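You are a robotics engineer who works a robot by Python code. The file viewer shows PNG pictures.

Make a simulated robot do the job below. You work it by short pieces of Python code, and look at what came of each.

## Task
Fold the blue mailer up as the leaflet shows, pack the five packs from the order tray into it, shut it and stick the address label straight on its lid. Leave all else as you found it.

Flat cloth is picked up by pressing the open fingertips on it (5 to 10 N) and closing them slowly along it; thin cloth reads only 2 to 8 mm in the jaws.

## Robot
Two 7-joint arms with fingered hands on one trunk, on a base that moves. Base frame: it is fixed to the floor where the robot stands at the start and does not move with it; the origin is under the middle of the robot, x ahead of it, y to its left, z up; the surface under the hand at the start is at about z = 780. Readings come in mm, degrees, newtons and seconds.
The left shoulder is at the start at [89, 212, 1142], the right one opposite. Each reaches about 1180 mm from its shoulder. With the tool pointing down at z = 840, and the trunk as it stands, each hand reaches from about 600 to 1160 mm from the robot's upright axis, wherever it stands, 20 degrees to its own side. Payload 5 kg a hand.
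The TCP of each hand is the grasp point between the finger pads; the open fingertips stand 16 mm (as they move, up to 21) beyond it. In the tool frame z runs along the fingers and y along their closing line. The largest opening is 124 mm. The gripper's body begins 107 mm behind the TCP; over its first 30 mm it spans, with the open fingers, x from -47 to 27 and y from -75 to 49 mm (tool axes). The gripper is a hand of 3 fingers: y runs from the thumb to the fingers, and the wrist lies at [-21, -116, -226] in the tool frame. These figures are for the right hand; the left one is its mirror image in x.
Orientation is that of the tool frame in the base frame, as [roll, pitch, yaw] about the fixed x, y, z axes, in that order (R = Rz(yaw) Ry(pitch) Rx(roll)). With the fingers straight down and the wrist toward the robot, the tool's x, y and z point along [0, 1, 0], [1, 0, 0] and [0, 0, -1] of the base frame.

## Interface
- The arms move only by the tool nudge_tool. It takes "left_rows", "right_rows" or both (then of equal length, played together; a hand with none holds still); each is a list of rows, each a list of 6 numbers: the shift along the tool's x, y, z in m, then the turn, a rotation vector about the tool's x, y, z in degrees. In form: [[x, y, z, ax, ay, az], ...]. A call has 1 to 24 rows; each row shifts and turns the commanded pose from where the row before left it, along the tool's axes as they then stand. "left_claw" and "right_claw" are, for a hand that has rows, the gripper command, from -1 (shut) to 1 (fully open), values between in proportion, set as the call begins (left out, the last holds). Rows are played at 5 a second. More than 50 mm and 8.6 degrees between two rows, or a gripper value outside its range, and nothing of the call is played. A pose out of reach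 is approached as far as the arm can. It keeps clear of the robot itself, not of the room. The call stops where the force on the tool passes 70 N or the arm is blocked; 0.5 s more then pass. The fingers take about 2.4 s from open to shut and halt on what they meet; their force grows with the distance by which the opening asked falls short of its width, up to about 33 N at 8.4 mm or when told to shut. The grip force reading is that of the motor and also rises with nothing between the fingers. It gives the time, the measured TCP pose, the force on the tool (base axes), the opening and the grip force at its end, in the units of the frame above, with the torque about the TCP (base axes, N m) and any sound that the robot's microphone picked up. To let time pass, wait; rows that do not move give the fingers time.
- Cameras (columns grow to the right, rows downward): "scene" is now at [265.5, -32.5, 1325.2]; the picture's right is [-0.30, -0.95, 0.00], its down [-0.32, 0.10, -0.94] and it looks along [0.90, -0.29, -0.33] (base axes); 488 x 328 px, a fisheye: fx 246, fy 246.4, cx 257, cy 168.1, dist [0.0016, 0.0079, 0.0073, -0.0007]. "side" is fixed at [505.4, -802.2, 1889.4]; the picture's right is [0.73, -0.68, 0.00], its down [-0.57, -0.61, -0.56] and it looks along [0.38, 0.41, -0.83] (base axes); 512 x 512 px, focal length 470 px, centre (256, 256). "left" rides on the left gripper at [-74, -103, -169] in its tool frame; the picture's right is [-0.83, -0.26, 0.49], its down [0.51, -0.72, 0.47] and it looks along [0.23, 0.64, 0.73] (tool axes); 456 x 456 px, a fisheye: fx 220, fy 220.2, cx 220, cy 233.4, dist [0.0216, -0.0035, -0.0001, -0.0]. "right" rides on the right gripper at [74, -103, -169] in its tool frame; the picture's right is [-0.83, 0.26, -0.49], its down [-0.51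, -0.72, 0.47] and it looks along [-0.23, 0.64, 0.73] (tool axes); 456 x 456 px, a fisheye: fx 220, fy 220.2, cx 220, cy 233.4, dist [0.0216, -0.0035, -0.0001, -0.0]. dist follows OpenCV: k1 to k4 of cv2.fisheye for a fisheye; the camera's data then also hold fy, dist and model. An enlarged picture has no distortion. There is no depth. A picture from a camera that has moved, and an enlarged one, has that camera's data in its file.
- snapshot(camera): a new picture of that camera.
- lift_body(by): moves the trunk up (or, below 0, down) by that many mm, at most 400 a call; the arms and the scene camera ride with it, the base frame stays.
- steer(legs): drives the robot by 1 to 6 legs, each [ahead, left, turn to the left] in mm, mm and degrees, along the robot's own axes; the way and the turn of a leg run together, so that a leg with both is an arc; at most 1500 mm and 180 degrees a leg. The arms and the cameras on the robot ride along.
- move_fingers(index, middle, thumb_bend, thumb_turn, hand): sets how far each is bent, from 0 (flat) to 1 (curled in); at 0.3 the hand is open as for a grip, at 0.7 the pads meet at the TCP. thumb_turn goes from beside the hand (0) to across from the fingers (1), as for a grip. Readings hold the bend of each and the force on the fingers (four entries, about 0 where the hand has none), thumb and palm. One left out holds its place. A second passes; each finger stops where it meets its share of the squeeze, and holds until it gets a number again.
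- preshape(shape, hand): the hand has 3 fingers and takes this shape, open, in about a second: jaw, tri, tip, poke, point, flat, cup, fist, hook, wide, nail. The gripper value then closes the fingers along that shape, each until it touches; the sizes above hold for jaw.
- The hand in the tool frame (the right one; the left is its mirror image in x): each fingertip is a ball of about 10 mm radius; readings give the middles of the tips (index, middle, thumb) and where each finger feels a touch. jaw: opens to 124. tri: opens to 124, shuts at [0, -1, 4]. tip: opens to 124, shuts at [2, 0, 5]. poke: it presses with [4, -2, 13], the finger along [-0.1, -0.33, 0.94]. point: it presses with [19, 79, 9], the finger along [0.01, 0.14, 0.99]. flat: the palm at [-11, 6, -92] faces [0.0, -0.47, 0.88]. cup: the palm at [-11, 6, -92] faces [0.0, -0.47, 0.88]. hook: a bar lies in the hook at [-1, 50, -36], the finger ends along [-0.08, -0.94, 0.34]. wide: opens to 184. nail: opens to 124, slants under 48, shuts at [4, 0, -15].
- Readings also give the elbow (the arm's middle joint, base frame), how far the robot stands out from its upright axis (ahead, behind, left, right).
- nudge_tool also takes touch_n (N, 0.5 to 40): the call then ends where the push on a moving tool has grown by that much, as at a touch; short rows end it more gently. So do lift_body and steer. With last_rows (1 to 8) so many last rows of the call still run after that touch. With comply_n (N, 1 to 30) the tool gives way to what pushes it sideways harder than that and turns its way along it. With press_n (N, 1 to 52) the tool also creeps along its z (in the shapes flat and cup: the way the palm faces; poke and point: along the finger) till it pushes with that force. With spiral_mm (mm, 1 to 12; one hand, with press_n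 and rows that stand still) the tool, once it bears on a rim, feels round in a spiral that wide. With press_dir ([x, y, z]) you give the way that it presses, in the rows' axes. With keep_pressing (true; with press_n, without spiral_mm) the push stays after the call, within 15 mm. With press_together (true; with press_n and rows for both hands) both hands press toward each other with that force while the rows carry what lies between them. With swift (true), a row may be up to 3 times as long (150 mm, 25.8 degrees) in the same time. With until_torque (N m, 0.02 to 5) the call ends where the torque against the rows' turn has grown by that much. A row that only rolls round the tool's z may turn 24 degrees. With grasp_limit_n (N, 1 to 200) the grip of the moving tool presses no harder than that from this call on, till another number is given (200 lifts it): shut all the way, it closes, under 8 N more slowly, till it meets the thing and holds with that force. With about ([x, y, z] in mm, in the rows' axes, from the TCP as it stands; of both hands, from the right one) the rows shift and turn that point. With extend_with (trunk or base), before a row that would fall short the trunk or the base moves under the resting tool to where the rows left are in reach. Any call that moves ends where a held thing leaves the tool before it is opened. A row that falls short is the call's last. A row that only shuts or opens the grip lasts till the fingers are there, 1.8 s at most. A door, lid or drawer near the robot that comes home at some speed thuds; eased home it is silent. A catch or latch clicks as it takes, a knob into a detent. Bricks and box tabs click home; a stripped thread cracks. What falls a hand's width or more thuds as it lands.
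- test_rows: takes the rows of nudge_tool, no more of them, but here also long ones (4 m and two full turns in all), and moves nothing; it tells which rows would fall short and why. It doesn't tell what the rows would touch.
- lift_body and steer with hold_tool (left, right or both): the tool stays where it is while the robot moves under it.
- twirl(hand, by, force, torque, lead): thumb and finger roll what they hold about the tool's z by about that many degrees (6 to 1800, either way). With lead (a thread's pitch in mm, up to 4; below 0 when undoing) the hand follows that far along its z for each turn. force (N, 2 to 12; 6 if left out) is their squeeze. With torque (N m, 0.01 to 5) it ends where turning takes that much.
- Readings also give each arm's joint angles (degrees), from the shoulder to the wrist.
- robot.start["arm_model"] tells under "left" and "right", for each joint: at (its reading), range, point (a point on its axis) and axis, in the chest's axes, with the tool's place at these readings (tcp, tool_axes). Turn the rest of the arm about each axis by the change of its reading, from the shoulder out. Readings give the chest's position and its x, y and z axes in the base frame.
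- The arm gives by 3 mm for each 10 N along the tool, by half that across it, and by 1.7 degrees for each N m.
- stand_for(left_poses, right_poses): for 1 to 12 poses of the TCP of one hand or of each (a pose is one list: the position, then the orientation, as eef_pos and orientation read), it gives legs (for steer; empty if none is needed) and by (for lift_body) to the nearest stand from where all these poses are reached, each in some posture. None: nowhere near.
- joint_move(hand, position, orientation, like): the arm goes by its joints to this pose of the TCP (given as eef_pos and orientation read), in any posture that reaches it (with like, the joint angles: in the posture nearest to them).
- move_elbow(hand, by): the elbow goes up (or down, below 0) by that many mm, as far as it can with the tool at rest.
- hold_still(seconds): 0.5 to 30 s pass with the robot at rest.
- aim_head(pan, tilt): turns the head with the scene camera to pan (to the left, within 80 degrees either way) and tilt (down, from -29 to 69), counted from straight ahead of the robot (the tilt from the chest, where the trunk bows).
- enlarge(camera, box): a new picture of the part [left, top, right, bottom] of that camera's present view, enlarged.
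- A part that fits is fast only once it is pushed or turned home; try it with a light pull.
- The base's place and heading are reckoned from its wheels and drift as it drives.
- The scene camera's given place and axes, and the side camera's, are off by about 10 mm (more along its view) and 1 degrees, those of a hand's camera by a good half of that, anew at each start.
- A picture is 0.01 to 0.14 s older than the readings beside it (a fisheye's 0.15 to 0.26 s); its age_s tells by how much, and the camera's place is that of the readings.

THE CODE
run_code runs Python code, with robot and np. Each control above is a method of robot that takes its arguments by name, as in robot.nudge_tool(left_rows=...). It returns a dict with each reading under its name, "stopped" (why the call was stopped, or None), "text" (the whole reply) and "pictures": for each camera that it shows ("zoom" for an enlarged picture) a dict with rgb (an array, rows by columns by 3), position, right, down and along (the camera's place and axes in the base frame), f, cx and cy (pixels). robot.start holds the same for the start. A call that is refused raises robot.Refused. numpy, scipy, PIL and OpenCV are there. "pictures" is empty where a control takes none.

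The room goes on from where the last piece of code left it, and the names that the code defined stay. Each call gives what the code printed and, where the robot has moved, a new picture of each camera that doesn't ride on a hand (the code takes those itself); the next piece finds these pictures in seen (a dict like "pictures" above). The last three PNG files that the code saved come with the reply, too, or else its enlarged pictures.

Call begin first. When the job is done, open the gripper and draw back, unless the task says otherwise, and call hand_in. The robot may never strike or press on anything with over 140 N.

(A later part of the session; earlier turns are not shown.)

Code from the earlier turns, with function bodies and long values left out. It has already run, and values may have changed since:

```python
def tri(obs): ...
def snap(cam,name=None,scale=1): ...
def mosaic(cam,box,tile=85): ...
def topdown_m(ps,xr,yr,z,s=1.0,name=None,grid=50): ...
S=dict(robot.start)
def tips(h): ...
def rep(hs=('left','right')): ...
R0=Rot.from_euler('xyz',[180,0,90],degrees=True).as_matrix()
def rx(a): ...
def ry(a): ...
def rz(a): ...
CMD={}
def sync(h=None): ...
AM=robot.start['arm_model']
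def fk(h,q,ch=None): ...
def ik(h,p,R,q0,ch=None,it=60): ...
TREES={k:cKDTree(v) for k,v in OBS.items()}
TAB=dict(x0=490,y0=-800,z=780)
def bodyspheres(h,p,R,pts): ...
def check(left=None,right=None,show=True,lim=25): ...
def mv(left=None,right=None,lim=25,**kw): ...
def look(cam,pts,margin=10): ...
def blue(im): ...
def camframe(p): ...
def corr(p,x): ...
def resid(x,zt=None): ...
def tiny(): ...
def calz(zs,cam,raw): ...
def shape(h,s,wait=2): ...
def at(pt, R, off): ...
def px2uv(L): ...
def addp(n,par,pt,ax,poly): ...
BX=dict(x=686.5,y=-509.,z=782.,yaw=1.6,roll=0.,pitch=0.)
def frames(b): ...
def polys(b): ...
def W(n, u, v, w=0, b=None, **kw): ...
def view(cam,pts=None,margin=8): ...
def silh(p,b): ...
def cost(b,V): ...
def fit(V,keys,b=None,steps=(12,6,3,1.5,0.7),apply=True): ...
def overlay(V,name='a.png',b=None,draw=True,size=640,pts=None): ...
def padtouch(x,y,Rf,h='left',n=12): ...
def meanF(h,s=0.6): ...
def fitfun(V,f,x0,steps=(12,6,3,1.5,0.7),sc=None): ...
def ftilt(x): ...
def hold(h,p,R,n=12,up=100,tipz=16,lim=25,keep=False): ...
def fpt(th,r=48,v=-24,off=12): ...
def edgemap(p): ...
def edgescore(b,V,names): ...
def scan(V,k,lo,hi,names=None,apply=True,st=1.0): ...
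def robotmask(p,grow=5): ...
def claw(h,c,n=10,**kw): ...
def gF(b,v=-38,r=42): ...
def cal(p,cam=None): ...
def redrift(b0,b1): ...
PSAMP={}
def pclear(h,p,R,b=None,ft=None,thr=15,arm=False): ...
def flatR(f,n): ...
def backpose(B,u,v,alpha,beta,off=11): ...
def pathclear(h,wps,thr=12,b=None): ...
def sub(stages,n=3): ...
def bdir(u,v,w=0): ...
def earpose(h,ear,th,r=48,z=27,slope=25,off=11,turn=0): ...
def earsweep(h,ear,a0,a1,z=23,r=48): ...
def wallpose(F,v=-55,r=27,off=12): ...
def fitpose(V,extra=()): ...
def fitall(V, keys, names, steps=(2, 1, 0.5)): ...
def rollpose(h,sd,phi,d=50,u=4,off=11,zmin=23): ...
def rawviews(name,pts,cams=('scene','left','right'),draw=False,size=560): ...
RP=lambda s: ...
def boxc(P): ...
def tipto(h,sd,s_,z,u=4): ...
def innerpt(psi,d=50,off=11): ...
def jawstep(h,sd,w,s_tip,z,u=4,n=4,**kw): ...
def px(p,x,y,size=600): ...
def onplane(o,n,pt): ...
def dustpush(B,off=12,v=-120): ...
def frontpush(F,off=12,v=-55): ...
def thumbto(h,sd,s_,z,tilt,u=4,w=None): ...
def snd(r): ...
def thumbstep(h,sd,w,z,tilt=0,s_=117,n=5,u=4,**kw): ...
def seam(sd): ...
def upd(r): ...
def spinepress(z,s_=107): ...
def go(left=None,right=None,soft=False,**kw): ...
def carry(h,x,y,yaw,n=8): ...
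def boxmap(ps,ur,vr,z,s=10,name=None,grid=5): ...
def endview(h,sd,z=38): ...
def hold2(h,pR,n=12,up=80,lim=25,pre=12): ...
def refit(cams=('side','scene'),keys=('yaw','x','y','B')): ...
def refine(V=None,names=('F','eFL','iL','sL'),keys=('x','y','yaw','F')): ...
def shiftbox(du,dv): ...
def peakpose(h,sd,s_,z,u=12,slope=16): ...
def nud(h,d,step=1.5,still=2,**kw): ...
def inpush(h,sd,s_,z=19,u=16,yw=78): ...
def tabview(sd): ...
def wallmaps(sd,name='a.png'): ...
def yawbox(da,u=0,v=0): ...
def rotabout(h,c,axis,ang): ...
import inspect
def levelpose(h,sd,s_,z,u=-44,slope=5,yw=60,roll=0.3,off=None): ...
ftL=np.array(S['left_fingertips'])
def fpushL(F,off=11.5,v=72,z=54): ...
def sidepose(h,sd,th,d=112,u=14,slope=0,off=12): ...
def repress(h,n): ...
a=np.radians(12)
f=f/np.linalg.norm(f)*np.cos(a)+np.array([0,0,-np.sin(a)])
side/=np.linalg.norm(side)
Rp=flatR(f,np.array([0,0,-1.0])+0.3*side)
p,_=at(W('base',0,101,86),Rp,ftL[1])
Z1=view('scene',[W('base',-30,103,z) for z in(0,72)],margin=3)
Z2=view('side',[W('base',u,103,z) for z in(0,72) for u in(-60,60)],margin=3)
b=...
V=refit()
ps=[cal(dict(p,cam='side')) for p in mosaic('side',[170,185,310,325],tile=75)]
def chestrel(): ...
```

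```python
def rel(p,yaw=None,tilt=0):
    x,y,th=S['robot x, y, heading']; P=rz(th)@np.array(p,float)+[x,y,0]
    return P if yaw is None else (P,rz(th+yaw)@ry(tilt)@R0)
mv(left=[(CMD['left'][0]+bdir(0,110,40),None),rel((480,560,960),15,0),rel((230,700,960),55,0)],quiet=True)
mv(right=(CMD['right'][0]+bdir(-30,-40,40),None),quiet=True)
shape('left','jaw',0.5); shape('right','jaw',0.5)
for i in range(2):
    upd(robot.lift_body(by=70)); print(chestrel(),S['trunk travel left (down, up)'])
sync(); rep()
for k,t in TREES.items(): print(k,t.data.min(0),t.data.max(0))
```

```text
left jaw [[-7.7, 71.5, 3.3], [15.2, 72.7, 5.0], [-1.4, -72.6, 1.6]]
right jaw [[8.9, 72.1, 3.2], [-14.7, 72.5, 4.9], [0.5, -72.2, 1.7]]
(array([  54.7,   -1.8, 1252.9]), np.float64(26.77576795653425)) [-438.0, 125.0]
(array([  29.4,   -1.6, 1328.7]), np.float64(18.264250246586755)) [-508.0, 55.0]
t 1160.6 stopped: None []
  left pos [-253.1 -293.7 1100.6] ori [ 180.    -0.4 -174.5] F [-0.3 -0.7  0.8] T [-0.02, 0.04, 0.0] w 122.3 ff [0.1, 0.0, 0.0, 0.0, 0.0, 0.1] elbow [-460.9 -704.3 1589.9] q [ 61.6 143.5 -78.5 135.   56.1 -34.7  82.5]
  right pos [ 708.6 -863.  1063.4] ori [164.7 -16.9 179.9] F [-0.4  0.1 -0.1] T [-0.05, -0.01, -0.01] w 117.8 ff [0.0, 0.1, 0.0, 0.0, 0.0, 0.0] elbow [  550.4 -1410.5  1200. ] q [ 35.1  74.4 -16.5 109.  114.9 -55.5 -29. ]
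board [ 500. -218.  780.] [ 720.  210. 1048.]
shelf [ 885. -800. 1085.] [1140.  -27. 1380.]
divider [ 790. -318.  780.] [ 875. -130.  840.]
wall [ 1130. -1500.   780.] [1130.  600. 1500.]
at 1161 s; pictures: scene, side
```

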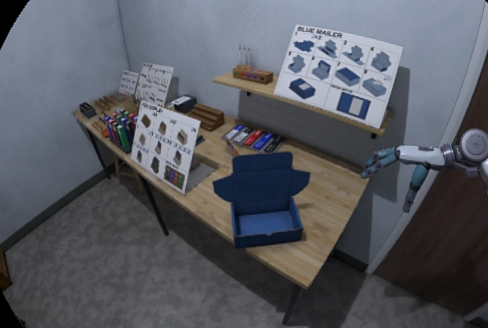

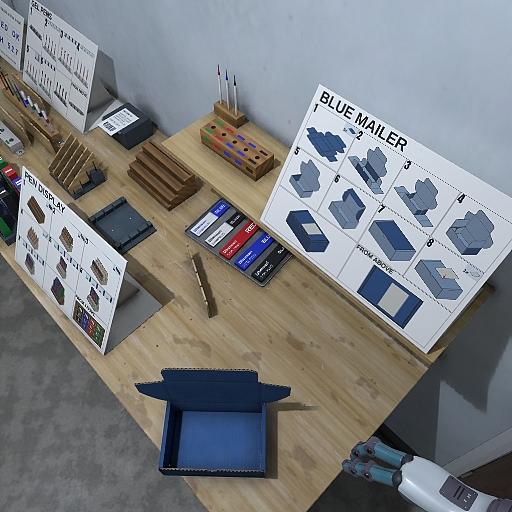

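```python
Zs=[view(c,[np.array([910,y,1098.])],margin=22) for y in(-27,-797) for c in('side','scene')]
overlay(Zs[:2],size=600,draw=False,name='a.png'); overlay(Zs[2:],size=600,draw=False,name='b.png')
```

```text
at 1165 s; pictures: a.png, b.png
```

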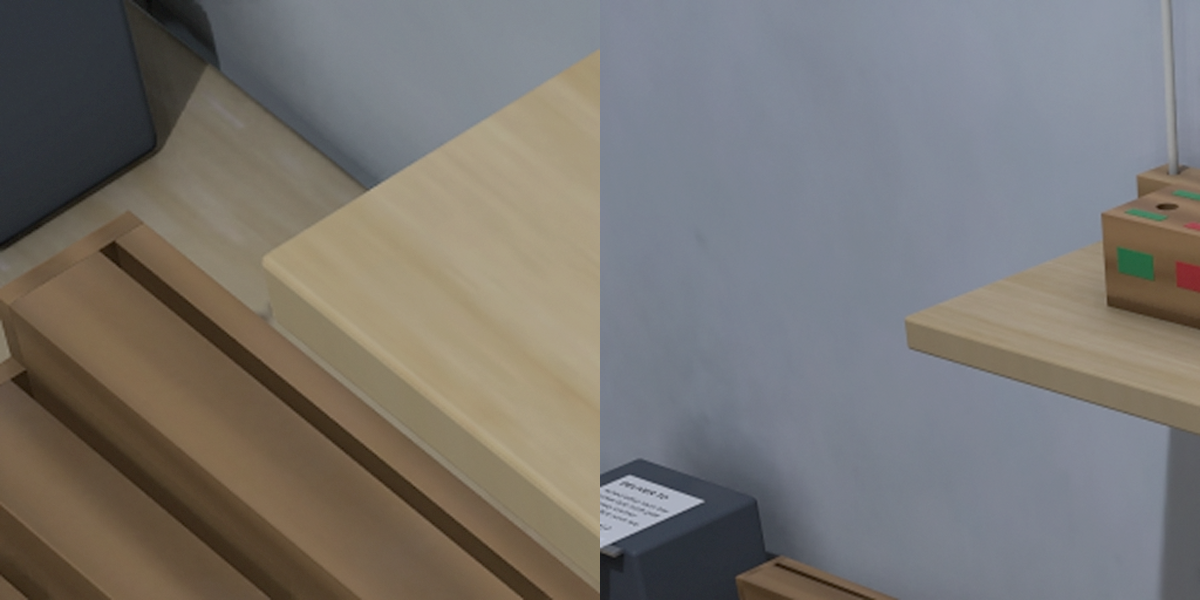

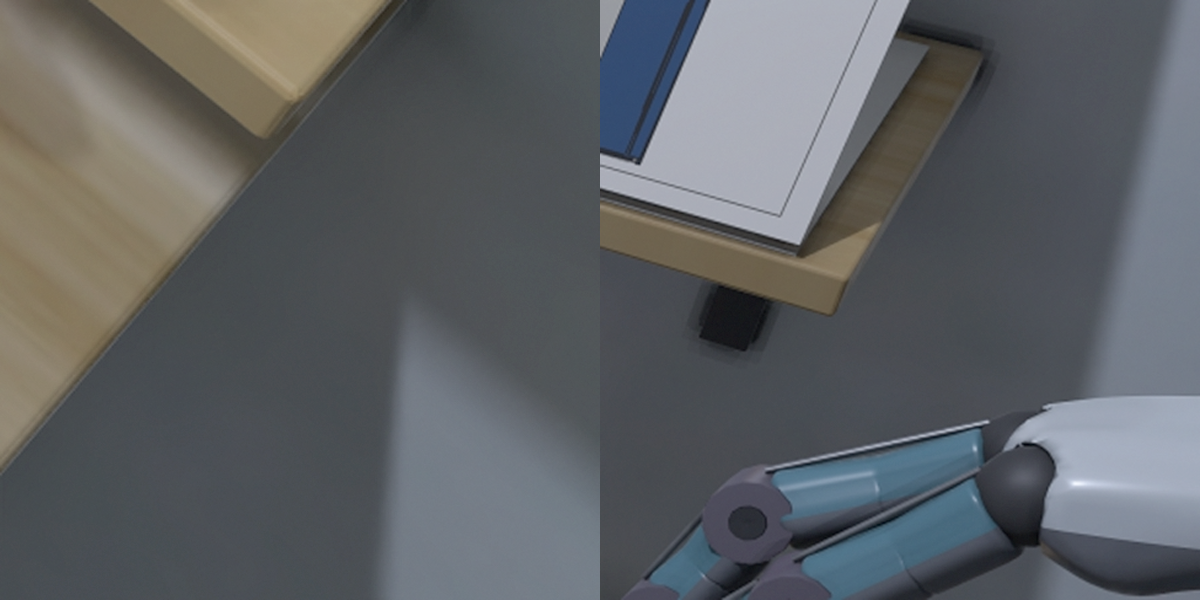

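```python
a,ea=tri([px(Zs[0],271,325),px(Zs[1],307,347)]); a2,_=tri([px(Zs[0],263,260),px(Zs[1],305,320)])
b,eb=tri([px(Zs[2],263,140),px(Zs[3],234,317)]); b2,_=tri([px(Zs[2],298,99),px(Zs[3],248,283)])
print(a,ea,a2,b,eb,b2)
```

```text
[ 911.9  -15.6 1084. ] [np.float64(2.4392409923416056), np.float64(2.4392409923418903)] [ 914.7  -13.1 1095.7] [ 935.6 -781.2 1078.8] [np.float64(0.9798076050484611), np.float64(0.9798076050485348)] [ 936.8 -781.1 1090.9]
at 1165 s; pictures: none, as the robot has not moved
```

```python
from scipy.spatial import cKDTree
P=[]
for y in np.arange(-785,-10,8):
    x0=908-0.031*(y+15)
    P+=[(x,y,z) for x in np.arange(x0,1135,8) for z in(1077,1098)]
    if y<-330: P+=[(x0+6+0.36*h,y,1098+h) for h in np.arange(0,300,8)]
    else: P+=[(x0+50,y,z) for z in np.arange(1098,1160,8)]
TREES['shelf']=cKDTree(np.array(P))
def Rlean(yaw,lean,back=0): return rz(yaw)@ry(back)@rx(-lean)@R0
def chestat(x,y,th,k):
    c,pit={0:((68,0,1185),31.5),1:((55,0,1253),26.8),2:((29,0,1329),18.3)}[k]
    return (rz(th)@np.array(c,float)+[x,y,0],rz(th)@ry(pit))
def boxpts(b):
    return np.vstack([PSAMP[n].data[::3]@R.T+t for n,(R,t) in frames(b).items()])
rgR=np.array(AM['right']['range'])
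def evalpose(p,R,ch,seeds,bt=None,h='right'):
    best=None; rg=np.array(AM[h]['range'])
    for q0 in seeds:
        q,e,pts=ik(h,p,R,q0,ch,it=30)
        if e>2: continue
        m=np.minimum(q-rg[:,0],rg[:,1]-q).min()
        C,r,nm=bodyspheres(h,p,R,pts); cl={k:(t.query(C)[0]-r).min() for k,t in TREES.items()}
        if bt is not None: cl['box']=(bt.query(C)[0]-r)[[n in('forearm','upper','wrist','cam') for n in nm]].min()
        k=min(cl,key=cl.get); sc=min(m*2,cl[k])
        if best is None or sc>best[0]: best=(round(sc),round(m),k,round(cl[k]),q.round(0),pts[3].round(0))
    return best
seeds=[np.array([117,35,-98,80,70,-45,21.]),np.array([90,31,-63,105,60,-68,9.])]
picks=[(np.array([990,-64,795.]),Rlean(99,35)),(np.array([1024,-297,797.]),Rlean(99,35))]
import time; t0=time.time(); res=[]
for x,y,th in [(100,-450,0),(150,-450,0),(150,-550,15),(100,-550,15),(100,-650,25),(150,-650,25),(150,-350,0),(150,-750,35)]:
    for k in(1,2):
        ch=chestat(x,y,th,k); e=[evalpose(*pp,ch,seeds) for pp in picks]
        print((x,y,th,k),[None if a is None else (a[:4],a[5].tolist()) for a in e])
print(time.time()-t0)
```

```text
(100, -450, 0, 1) [((18, 9, 'shelf', 25), [608.0, -510.0, 1110.0]), ((23, 34, 'shelf', 23), [600.0, -720.0, 1034.0])]
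(100, -450, 0, 2) [None, ((23, 29, 'shelf', 23), [590.0, -672.0, 1137.0])]
(150, -450, 0, 1) [((25, 15, 'shelf', 25), [649.0, -558.0, 1050.0]), ((23, 39, 'shelf', 23), [640.0, -760.0, 1028.0])]
(150, -450, 0, 2) [((15, 7, 'shelf', 25), [599.0, -500.0, 1116.0]), ((23, 34, 'shelf', 23), [613.0, -722.0, 1090.0])]
(150, -550, 15, 1) [((25, 22, 'shelf', 25), [686.0, -581.0, 1051.0]), ((23, 49, 'shelf', 23), [700.0, -805.0, 1031.0])]
(150, -550, 15, 2) [((25, 13, 'shelf', 25), [642.0, -518.0, 1157.0]), ((15, 44, 'shelf', 15), [673.0, -774.0, 1097.0])]
(100, -550, 15, 1) [((25, 17, 'shelf', 25), [642.0, -536.0, 1116.0]), ((23, 45, 'shelf', 23), [656.0, -773.0, 1037.0])]
(100, -550, 15, 2) [None, ((23, 39, 'shelf', 23), [626.0, -732.0, 1099.0])]
(100, -650, 25, 1) [((14, 7, 'shelf', 25), [589.0, -492.0, 1113.0]), ((23, 48, 'shelf', 23), [691.0, -798.0, 1042.0])]
(100, -650, 25, 2) [None, ((17, 42, 'shelf', 17), [656.0, -758.0, 1106.0])]
(150, -650, 25, 1) [((25, 21, 'shelf', 25), [685.0, -577.0, 1066.0]), ((16, 51, 'shelf', 16), [737.0, -825.0, 1034.0])]
(150, -650, 25, 2) [None, ((7, 46, 'shelf', 7), [708.0, -796.0, 1101.0])]
(150, -350, 0, 1) [((25, 27, 'shelf', 25), [653.0, -563.0, 1032.0]), ((23, 48, 'shelf', 23), [613.0, -735.0, 1025.0])]
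(150, -350, 0, 2) [((25, 23, 'shelf', 25), [620.0, -525.0, 1098.0]), ((23, 44, 'shelf', 23), [592.0, -698.0, 1085.0])]
(150, -750, 35, 1) [((14, 7, 'shelf', 25), [625.0, -526.0, 1113.0]), ((11, 53, 'shelf', 11), [763.0, -836.0, 1040.0])]
(150, -750, 35, 2) [None, ((2, 48, 'shelf', 2), [729.0, -807.0, 1105.0])]
0.8007895946502686
at 1165 s; pictures: none, as the robot has not moved
```

```python
b1=dict(BX,x=910,y=-650,yaw=2); bt=cKDTree(boxpts(b1))
picks=[(np.array([990,-64,795.]),Rlean(99,38)),(np.array([1024,-297,797.]),Rlean(99,38))]
places=[(np.array([910,-650,797.]),Rlean(2,38)),(np.array([900,-650,890.]),Rlean(2,38)),(np.array([830,-480,900.]),Rlean(50,38))]
seeds+= [np.array([70,60,-40,90,-60,80,-100.])]
for x,y,th in [(100,-450,0),(130,-400,0),(130,-350,0),(130,-300,-10),(130,-350,-10),(100,-300,-10),(130,-450,10)]:
    for k in(0,1,2):
        ch=chestat(x,y,th,k); e=[evalpose(*pp,ch,seeds[:2],bt) for pp in picks+places]
        print((x,y,th,k),[None if a is None else a[1:4] for a in e], e[2][4] if e[2] else None)
```

```text
(100, -450, 0, 0) [(14, 'divider', 21), (38, 'shelf', 28), (26, 'box', 51), (23, 'shelf', 69), (23, 'shelf', 115)] [ 118.   34. -108.  100.   35.  -89.   62.]
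(100, -450, 0, 1) [(10, 'divider', 21), (35, 'shelf', 28), (30, 'box', 51), (26, 'shelf', 69), (27, 'shelf', 115)] [ 108.   32. -110.   94.   31.  -85.   64.]
(100, -450, 0, 2) [None, (29, 'shelf', 28), (36, 'box', 51), (32, 'shelf', 69), (34, 'shelf', 115)] [  94.   27. -111.   83.   28.  -78.   65.]
(130, -400, 0, 0) [(23, 'divider', 21), (45, 'shelf', 28), (26, 'box', 51), (23, 'shelf', 69), (16, 'shelf', 115)] [ 118.   41. -109.  106.   32.  -89.   61.]
(130, -400, 0, 1) [(21, 'divider', 21), (43, 'shelf', 28), (30, 'box', 51), (26, 'shelf', 69), (20, 'shelf', 115)] [ 108.   39. -110.  100.   28.  -85.   64.]
(130, -400, 0, 2) [(15, 'divider', 21), (38, 'shelf', 28), (35, 'box', 51), (32, 'shelf', 69), (28, 'shelf', 115)] [  94.   34. -112.   90.   25.  -78.   66.]
(130, -350, 0, 0) [(29, 'divider', 21), (50, 'shelf', 28), (30, 'box', 51), (26, 'shelf', 69), (15, 'shelf', 115)] [ 118.   46. -108.  107.   31.  -85.   59.]
(130, -350, 0, 1) [(27, 'divider', 21), (47, 'shelf', 28), (34, 'box', 51), (29, 'shelf', 69), (19, 'shelf', 115)] [ 108.   43. -110.  101.   27.  -81.   62.]
(130, -350, 0, 2) [(22, 'divider', 21), (42, 'shelf', 28), (36, 'box', 51), (35, 'shelf', 69), (27, 'shelf', 115)] [  94.   39. -111.   91.   24.  -75.   64.]
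(130, -300, -10, 0) [(21, 'divider', 21), (40, 'shelf', 28), (35, 'box', 51), (31, 'shelf', 69), (20, 'shelf', 115)] [ 117.   38. -107.  101.   31.  -80.   54.]
(130, -300, -10, 1) [(19, 'divider', 21), (38, 'shelf', 28), (38, 'box', 51), (35, 'shelf', 69), (24, 'shelf', 115)] [ 108.   35. -109.   95.   27.  -76.   56.]
(130, -300, -10, 2) [(14, 'divider', 21), (32, 'shelf', 28), (36, 'box', 51), (36, 'shelf', 69), (31, 'shelf', 115)] [  94.   30. -111.   84.   23.  -70.   58.]
(130, -350, -10, 0) [(15, 'divider', 21), (36, 'shelf', 28), (32, 'box', 51), (28, 'shelf', 69), (20, 'shelf', 115)] [ 118.   33. -108.  101.   32.  -83.   57.]
(130, -350, -10, 1) [(13, 'divider', 21), (34, 'shelf', 28), (36, 'box', 51), (32, 'shelf', 69), (24, 'shelf', 115)] [ 108.   31. -109.   95.   28.  -79.   59.]
(130, -350, -10, 2) [(6, 'divider', 21), (28, 'shelf', 28), (36, 'box', 51), (36, 'shelf', 69), (32, 'shelf', 115)] [  94.   26. -111.   84.   24.  -73.   60.]
(100, -300, -10, 0) [(18, 'divider', 21), (37, 'shelf', 28), (37, 'box', 51), (34, 'shelf', 69), (24, 'shelf', 115)] [ 118.   35. -107.   96.   32.  -78.   52.]
(100, -300, -10, 1) [(16, 'divider', 21), (34, 'shelf', 28), (38, 'box', 51), (37, 'shelf', 69), (28, 'shelf', 115)] [ 108.   33. -109.   90.   28.  -74.   55.]
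(100, -300, -10, 2) [(8, 'divider', 21), (27, 'shelf', 28), (37, 'box', 51), (35, 'shelf', 69), (36, 'shelf', 115)] [  94.   28. -110.   79.   25.  -67.   57.]
(130, -450, 10, 0) [(30, 'divider', 21), (54, 'shelf', 28), (22, 'box', 51), (18, 'shelf', 69), (13, 'shelf', 115)] [ 118.   49. -109.  111.   33.  -93.   66.]
(130, -450, 10, 1) [(28, 'divider', 21), (52, 'shelf', 28), (26, 'box', 51), (22, 'shelf', 69), (17, 'shelf', 115)] [ 108.   46. -111.  105.   29.  -89.   69.]
(130, -450, 10, 2) [(22, 'divider', 21), (47, 'shelf', 28), (32, 'box', 51), (27, 'shelf', 69), (25, 'shelf', 115)] [  94.   41. -112.   95.   26.  -83.   71.]
at 1165 s; pictures: none, as the robot has not moved
```

```python
mv(left=rel((260,640,900),50,0),quiet=True)
claw('right',-1+2*45/124,n=10,grasp_limit_n=200)
V=refit()
Rg=rz(BX['yaw'])@R0; g=(W('base',-68.8,-3,45),Rg)
old=CMD['right']; CMD['right']=g; path=carry('right',905,-648,-1,n=10); CMD['right']=old
print(check(right=[(g[0]+[0,0,130],Rg),g]+path))
for t in np.linspace(0,1,6):
    b=dict(BX,x=BX['x']+(905-BX['x'])*t,y=BX['y']+(-648-BX['y'])*t,yaw=BX['yaw']+(-1-BX['yaw'])*t); Pb=boxpts(b); print({k:round(tt.query(Pb)[0].min()) for k,tt in TREES.items()},Pb[Pb[:,2]<790][:,1].min().round())
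print(pathclear('right',[(g[0]+[0,0,130],Rg),g],thr=25))
upd(robot.aim_head(pan=-12,tilt=40))
overlay([view('right',[np.array([1000,-700,1060.])],margin=50),view('scene',[np.array([1000,-700,1060.])],margin=40)],size=600,draw=False)
```

```text
right claw -0.27419354838709675 w 44.0 grip 0.1 [[8.8, 31.9, 4.7], [-14.6, 32.1, 4.6], [-0.5, -34.5, 5.1]] [0.1, 0.0, 0.0, 0.0, 0.0, 0.0] None
{'yaw': 46.2, 'x': 599.9, 'y': -559.2, 'B': 89.0}
check: every row is in reach {} {'right': (array([ 61.,  32., -47.,  84.,  14., -87.,  75.]), 0, array([  579., -1089.,  1027.]))}
True
{'board': 193, 'shelf': 205, 'divider': 236, 'wall': 370} -683.0
{'board': 193, 'shelf': 164, 'divider': 190, 'wall': 321} -704.0
{'board': 211, 'shelf': 113, 'divider': 146, 'wall': 276} -721.0
{'board': 252, 'shelf': 65, 'divider': 143, 'wall': 234} -735.0
{'board': 316, 'shelf': 28, 'divider': 191, 'wall': 195} -746.0
{'board': 355, 'shelf': 26, 'divider': 227, 'wall': 154} -756.0
{'F:index': 21, 'F:middle': 21, 'F:thumb': 23}
at 1175 s; pictures: scene, side, a.png
```

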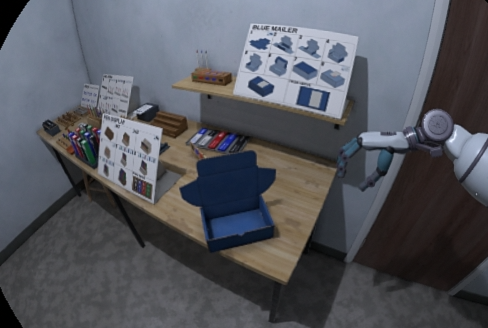

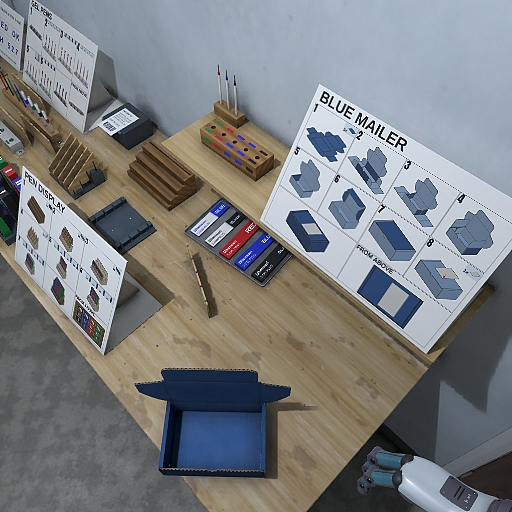

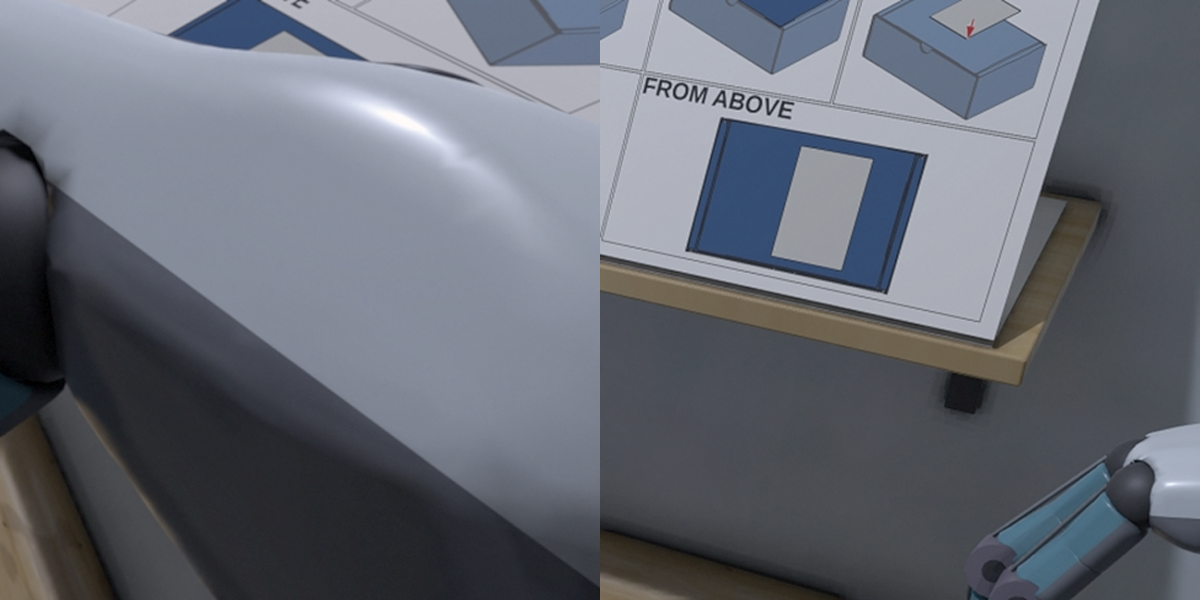

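```python
mv(right=[(g[0]+[0,0,130],Rg)],quiet=True)
mv(right=g,step=12,quiet=True)
claw('right',-1,n=12,grasp_limit_n=25); print(meanF('right'), boxc(tips('right')).round(1))
path=carry('right',800,-625,12,n=7)
mv(right=path,step=12,astep=3,quiet=True); BX.update(x=800,y=-625,yaw=15); print(S['right_contact_force'])
V=refit()
path=carry('right',903,-648,1,n=5)
mv(right=path,step=8,astep=3,quiet=True,touch_n=8); BX.update(x=903,y=-648,yaw=1); print(S['right_contact_force'])
V=refit(); overlay(V,name='b.png',size=700)
```

```text
right claw -1 w 0.0 grip 24.5 [[9.5, 7.3, 4.6], [-16.6, 6.1, 4.9], [0.5, -10.1, 3.0]] [15.1, 9.9, 0.0, 0.0, 25.0, 0.0] None
[-0.5  0.1 -0.2] [[-61.3   6.9  43.4]
 [-62.6 -19.2  42.9]
 [-78.8  -2.1  44.9]]
[0.8, -0.1, -0.1]
{'yaw': 6.2, 'x': 798.8, 'y': -628.3, 'B': 88.5}
[-0.4, -1.2, 2.4]
{'yaw': 1.0, 'x': 898.7, 'y': -644.4, 'B': 90.9}
at 1195 s; pictures: scene, side, b.png
```

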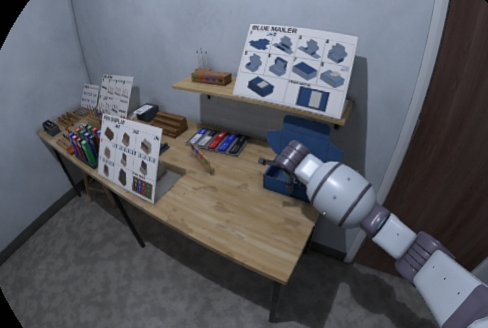

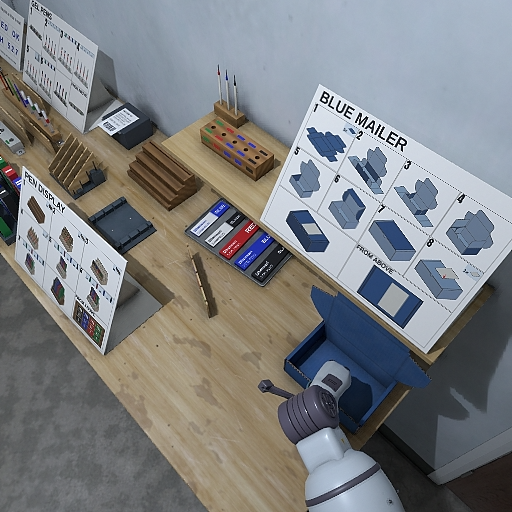

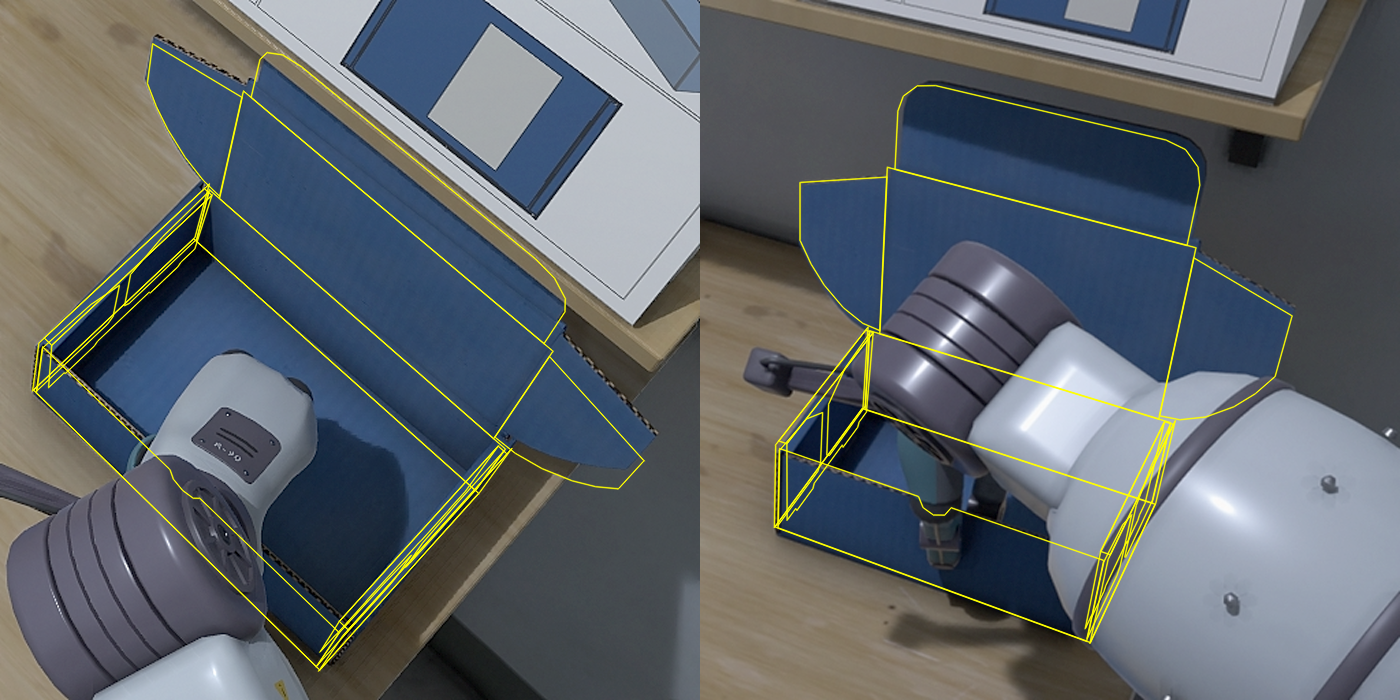

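```python
claw('right',-1+2*40/124,n=8,grasp_limit_n=200)
mv(right=[(CMD['right'][0]+[0,0,55],None),(CMD['right'][0]+[-180,0,90],None),(np.array([560,-900,1000.]),rz(30)@R0)],step=15,quiet=True,lim=20)
BX.update(x=903,y=-648,yaw=3,B=89)
V=refit(); fitall(V,['x','y','yaw','B','F'],['F','B','lid','dL','T','dR','sR','sL','base'],steps=(2,1,0.5)); overlay(V,name='b.png',size=700); rep()
```

```text
right claw -0.3548387096774194 w 40.9 grip 0.0 [[9.1, 29.8, 4.9], [-15.3, 30.4, 5.4], [-0.7, -30.7, 3.1]] [0.0, 0.1, 0.0, 0.1, 0.0, 0.1] None
check: right hand would fall short: row 3 (row 3: joint 4 at its end (1 is at the shoulder); short by 51.0 mm and 4.0 degrees; the last pose is in reach with the trunk moved by 50.0 mm; with extend_with the robot looks for a place from which the rows are in reach)
right fingertips at the last pose, as now bent (base frame): [[581.0, -877.0, 997.0], [593.0, -898.0, 997.0], [532.0, -915.0, 999.0]] {} 
Traceback (most recent call last):
  File "code152", line 2, in <module>
    mv(right=[(CMD['right'][0]+[0,0,55],None),(CMD['right'][0]+[-180,0,90],None),(np.array([560,-900,1000.]),rz(30)@R0)],step=15,quiet=True,lim=20)
    ~~^^^^^^^^^^^^^^^^^^^^^^^^^^^^^^^^^^^^^^^^^^^^^^^^^^^^^^^^^^^^^^^^^^^^^^^^^^^^^^^^^^^^^^^^^^^^^^^^^^^^^^^^^^^^^^^^^^^^^^^^^^^^^^^^^^^^^^^^^^^^^
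  File "code16", line 58, in mv
    if not check(left,right,show=False,lim=lim): raise RuntimeError('check failed')
                                                 ^^^^^^^^^^^^^^^^^^^^^^^^^^^^^^^^^^
RuntimeError: check failed
at 1198 s; pictures: scene, side
```

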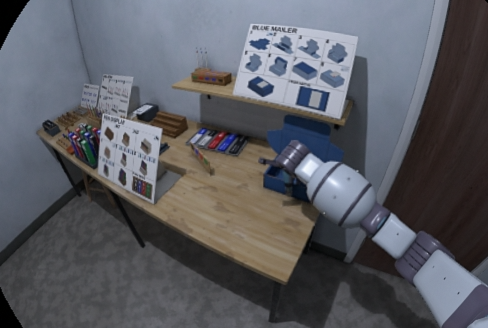

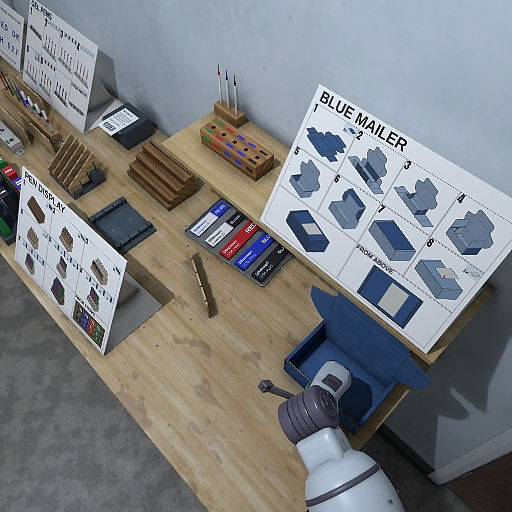

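```python
mv(right=[(CMD['right'][0]+[0,0,55],None),(CMD['right'][0]+[-160,0,90],None),(np.array([670,-900,950.]),rz(55)@R0)],step=15,quiet=True,lim=20)
mv(left=rel((170,680,880),60,0),quiet=True)
BX.update(x=903,y=-648,yaw=3,B=89)
V=refit(); fitall(V,['x','y','yaw','B','F'],['F','B','lid','dL','T','dR','sR','sL','base'],steps=(2,1,0.5)); overlay(V,name='b.png',size=700)
fitall([V[0]],['x','y','yaw'],['F','B','lid','dL','T','dR','sR','sL','base'],steps=(1,0.5)); b0=dict(BX)
x,y,th=S['robot x, y, heading']
r=upd(robot.steer(legs=[[0,0,1-th],[60-x+10,-380-y,0]])); sync(); print(r['stopped'],S['robot x, y, heading'],S['stands out']); rep()
```

```text
{'yaw': 2.4, 'x': 901.3, 'y': -645.8, 'B': 89.8}
{'x': 900.2, 'y': -646.8, 'yaw': 2.8, 'B': 88.7, 'F': 90.8}
{'x': 900.5, 'y': -644.7, 'yaw': 2.9}
None [56.6, -383.0, 1.9] [619.0, 301.0, 778.0, 770.0]
t 1215.7 stopped: None []
  left pos [202.9 305.5 883.5] ori [180.    0.1 151.5] F [ 0.4 -0.9 -0.2] T [-0.02, -0.01, 0.02] w 122.3 ff [0.0, 0.0, 0.1, 0.0, 0.0, 0.1] elbow [-169.5  214.3 1437. ] q [  80.9  129.2 -116.1  132.3   12.6  -43.1  109.8]
  right pos [ 600.2 -722.1  951.6] ori [179.9  -0.4 105.9] F [ 1.  -0.5  0.1] T [-0.02, 0.0, 0.0] w 40.9 ff [0.0, 0.0, 0.0, 0.0, 0.1, 0.0] elbow [  163.4 -1061.6  1249.8] q [ 31.   82.5 -30.2 129.8  50.9 -50.3  39. ]
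at 1216 s; pictures: scene, side, b.png
```

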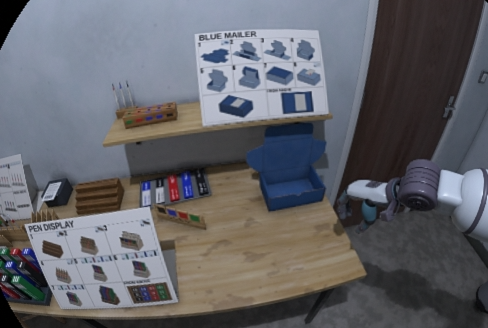

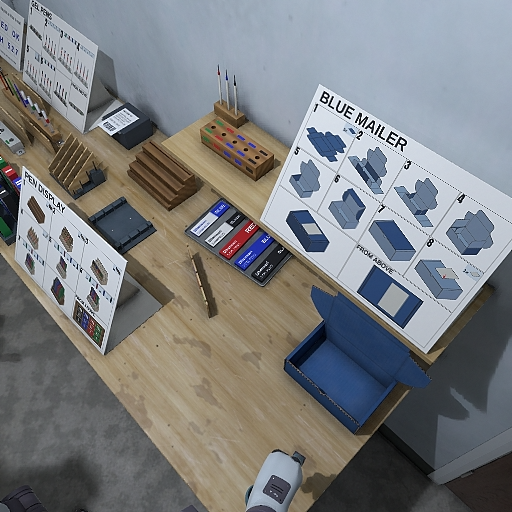

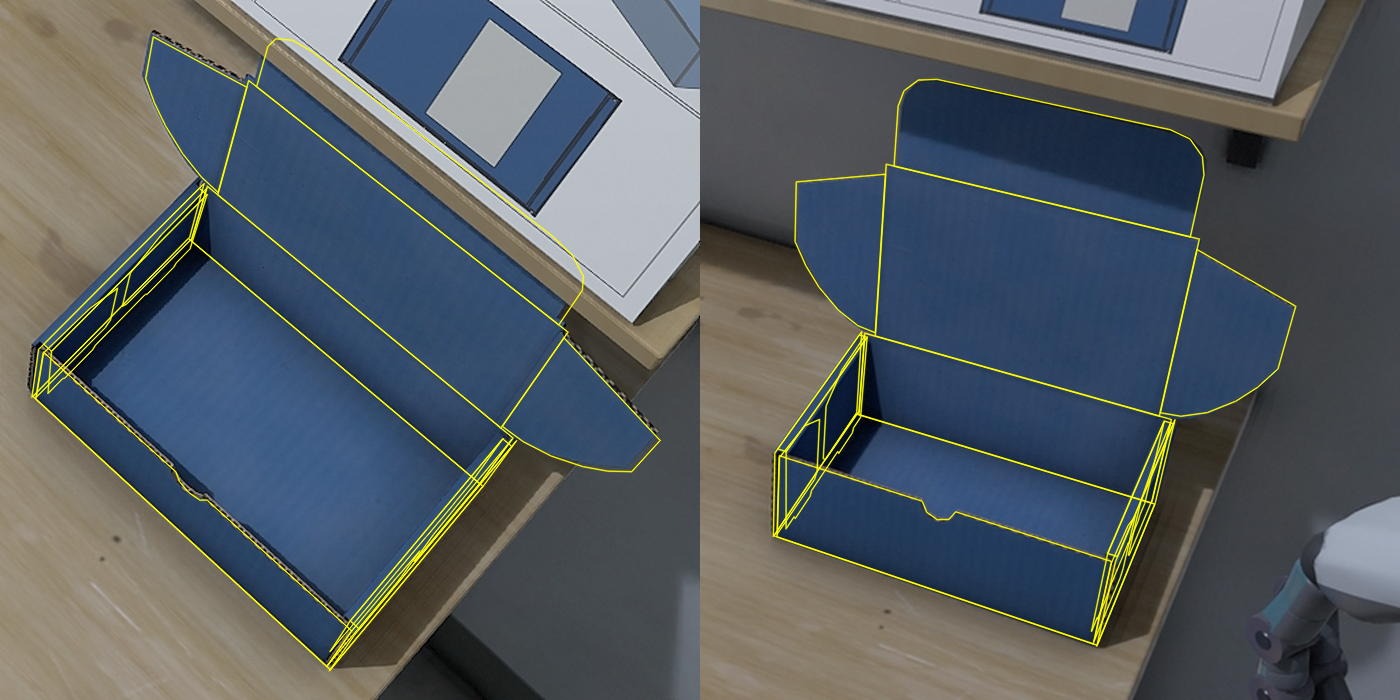

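```python
r=upd(robot.steer(legs=[[62,8,0]])); print(r['stopped'],S['robot x, y, heading'])
upd(robot.lift_body(by=-60)); upd(robot.aim_head(pan=-3,tilt=32)); sync(); print(chestrel())
def reregister(cams=('scene','right'),b0=None):
    b0=dict(b0 or BX)
    V=[view(c) for c in cams]
    x,b=fitfun(V,lambda x:dict(BX,x=x[0],y=x[1],yaw=x[2]),[BX['x'],BX['y'],BX['yaw']],steps=(8,4,2,1),sc=[1,1,0.3]); BX.update(b); print(x)
    fitall(V,['x','y','yaw'],['F','B','lid','dL','T','dR','sR','sL'],steps=(1,0.5))
    return V,b0
def applydrift(b0,b1):
    R=rz(b1['yaw']-b0['yaw']); t=np.array([b1['x'],b1['y'],0])-R@np.array([b0['x'],b0['y'],0])
    for k in TREES: TREES[k]=cKDTree(TREES[k].data@R.T+t)
    redrift(b0,b1)
mv(right=(np.array([790,-560,900.]),Rlean(25,25)),quiet=True)
V,_=reregister(); overlay(V,name='b.png',size=700); print(b0['x'],b0['y'],b0['yaw']); rep('right')
```

```text
None [113.7, -371.7, 1.5]
(array([  51.9,   -0.2, 1263.5]), np.float64(25.868043781937732))
[ 899.  -638.2    3.8]
{'x': 898.0, 'y': -636.7, 'yaw': 3.0}
900.4796582121564 -644.6814237984219 2.8761282486177104
t 1221.5 stopped: None []
  right pos [ 788.6 -557.7  900.6] ori [-179.4   25.3  115.2] F [ 0.2 -0.1  0.5] T [-0.01, 0.04, -0.01] w 40.9 ff [0.1, 0.0, 0.1, 0.0, 0.0, 0.1] elbow [ 423.  -892.6  978.1] q [ 61.1  44.4 -44.3 125.4  21.1 -89.6  20.7]
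at 1222 s; pictures: scene, side, b.png
```

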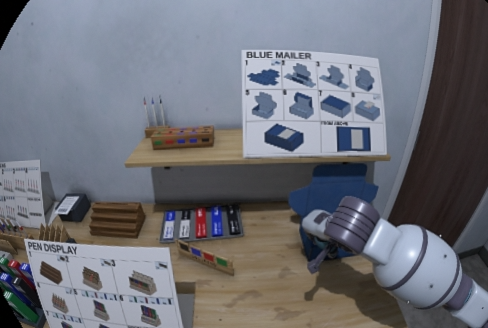

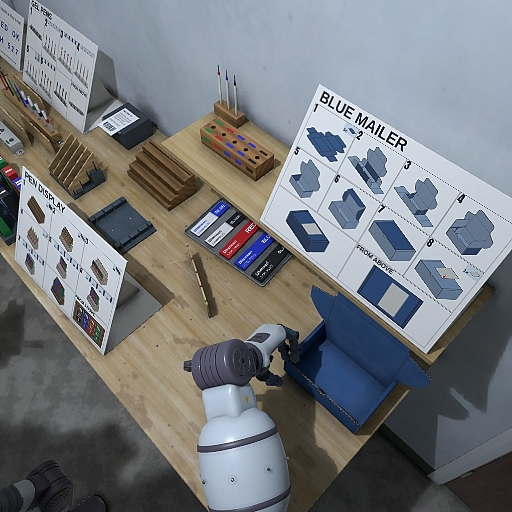

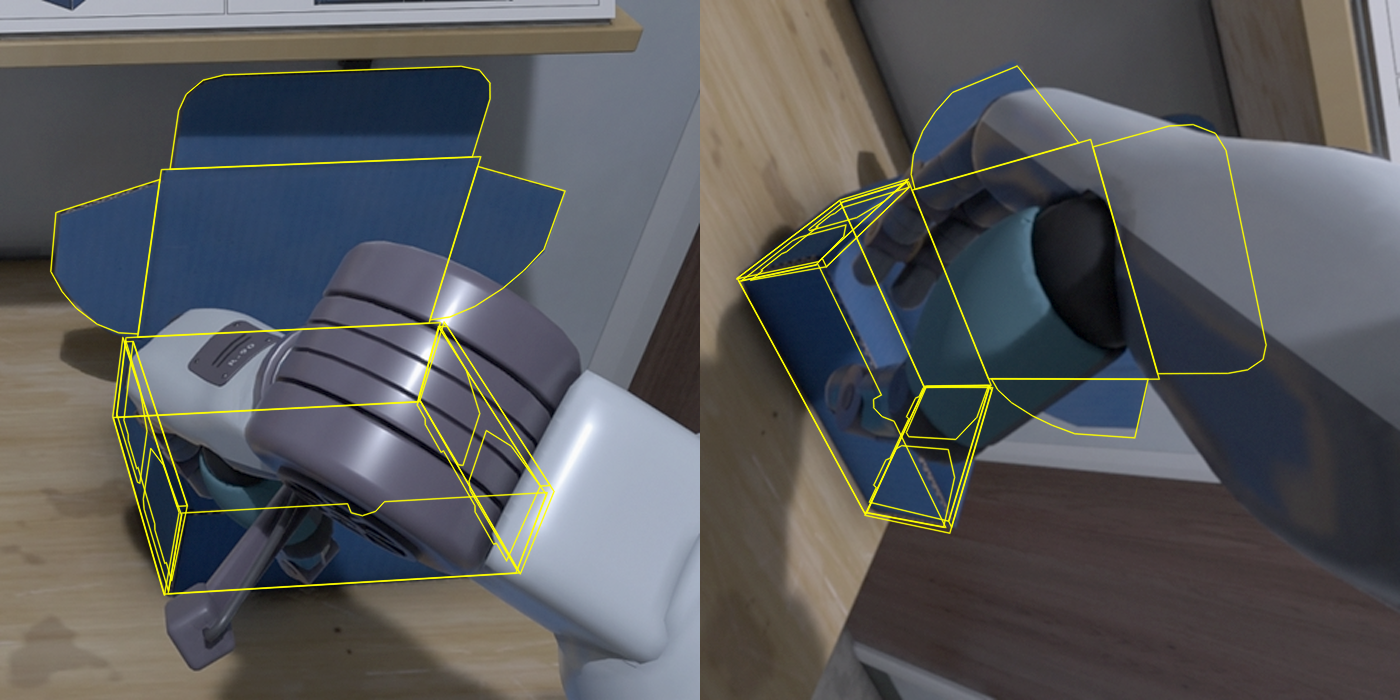

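```python
applydrift(b0,BX)
shape('right','tip',1); claw('right',-1+2*50/124,n=10); print(S['right_fingertips'])
mv(right=[(np.array([800,-430,900.]),Rlean(60,30)),(np.array([900,-330,890.]),Rlean(99,38))],quiet=True)
rep('right')
TP=[np.array([x,y,793.]) for x in(905,1100) for y in(-20,-335)]
Zs=view('scene',TP,margin=3); Zr=view('right',TP,margin=3)
overlay([Zs,Zr],size=850,draw=False); snap('right','b.png',2)
```

```text
drift yaw 0.13423282532835046 shift -2.4739520079937165 8.013056565472084
right tip [[0.6, 71.8, 2.8], [-13.0, -3.4, -57.0], [0.0, -72.1, 2.1]]
right claw -0.19354838709677424 w 51.3 grip 0.1 [[-0.3, 34.9, 4.5], [-13.0, -3.4, -57.0], [-0.5, -35.9, 4.0]] [0.1, 0.0, 0.1, 0.1, 0.1, 0.1] None
[[-0.3, 34.9, 4.5], [-13.0, -3.4, -57.0], [-0.5, -35.9, 4.0]]
t 1231.0 stopped: None []
  right pos [ 899.  -328.4  888.5] ori [-179.8   38.1 -170.9] F [ 0.5 -0.2  0. ] T [-0.01, -0.01, 0.03] w 51.3 ff [0.1, 0.0, 0.0, 0.0, 0.1, 0.0] elbow [ 535.4 -814.7 1023.9] q [ 79.2  34.3 -62.  100.6  63.5 -48.8 -55.1]
at 1231 s; pictures: scene, side, a.png, b.png
```

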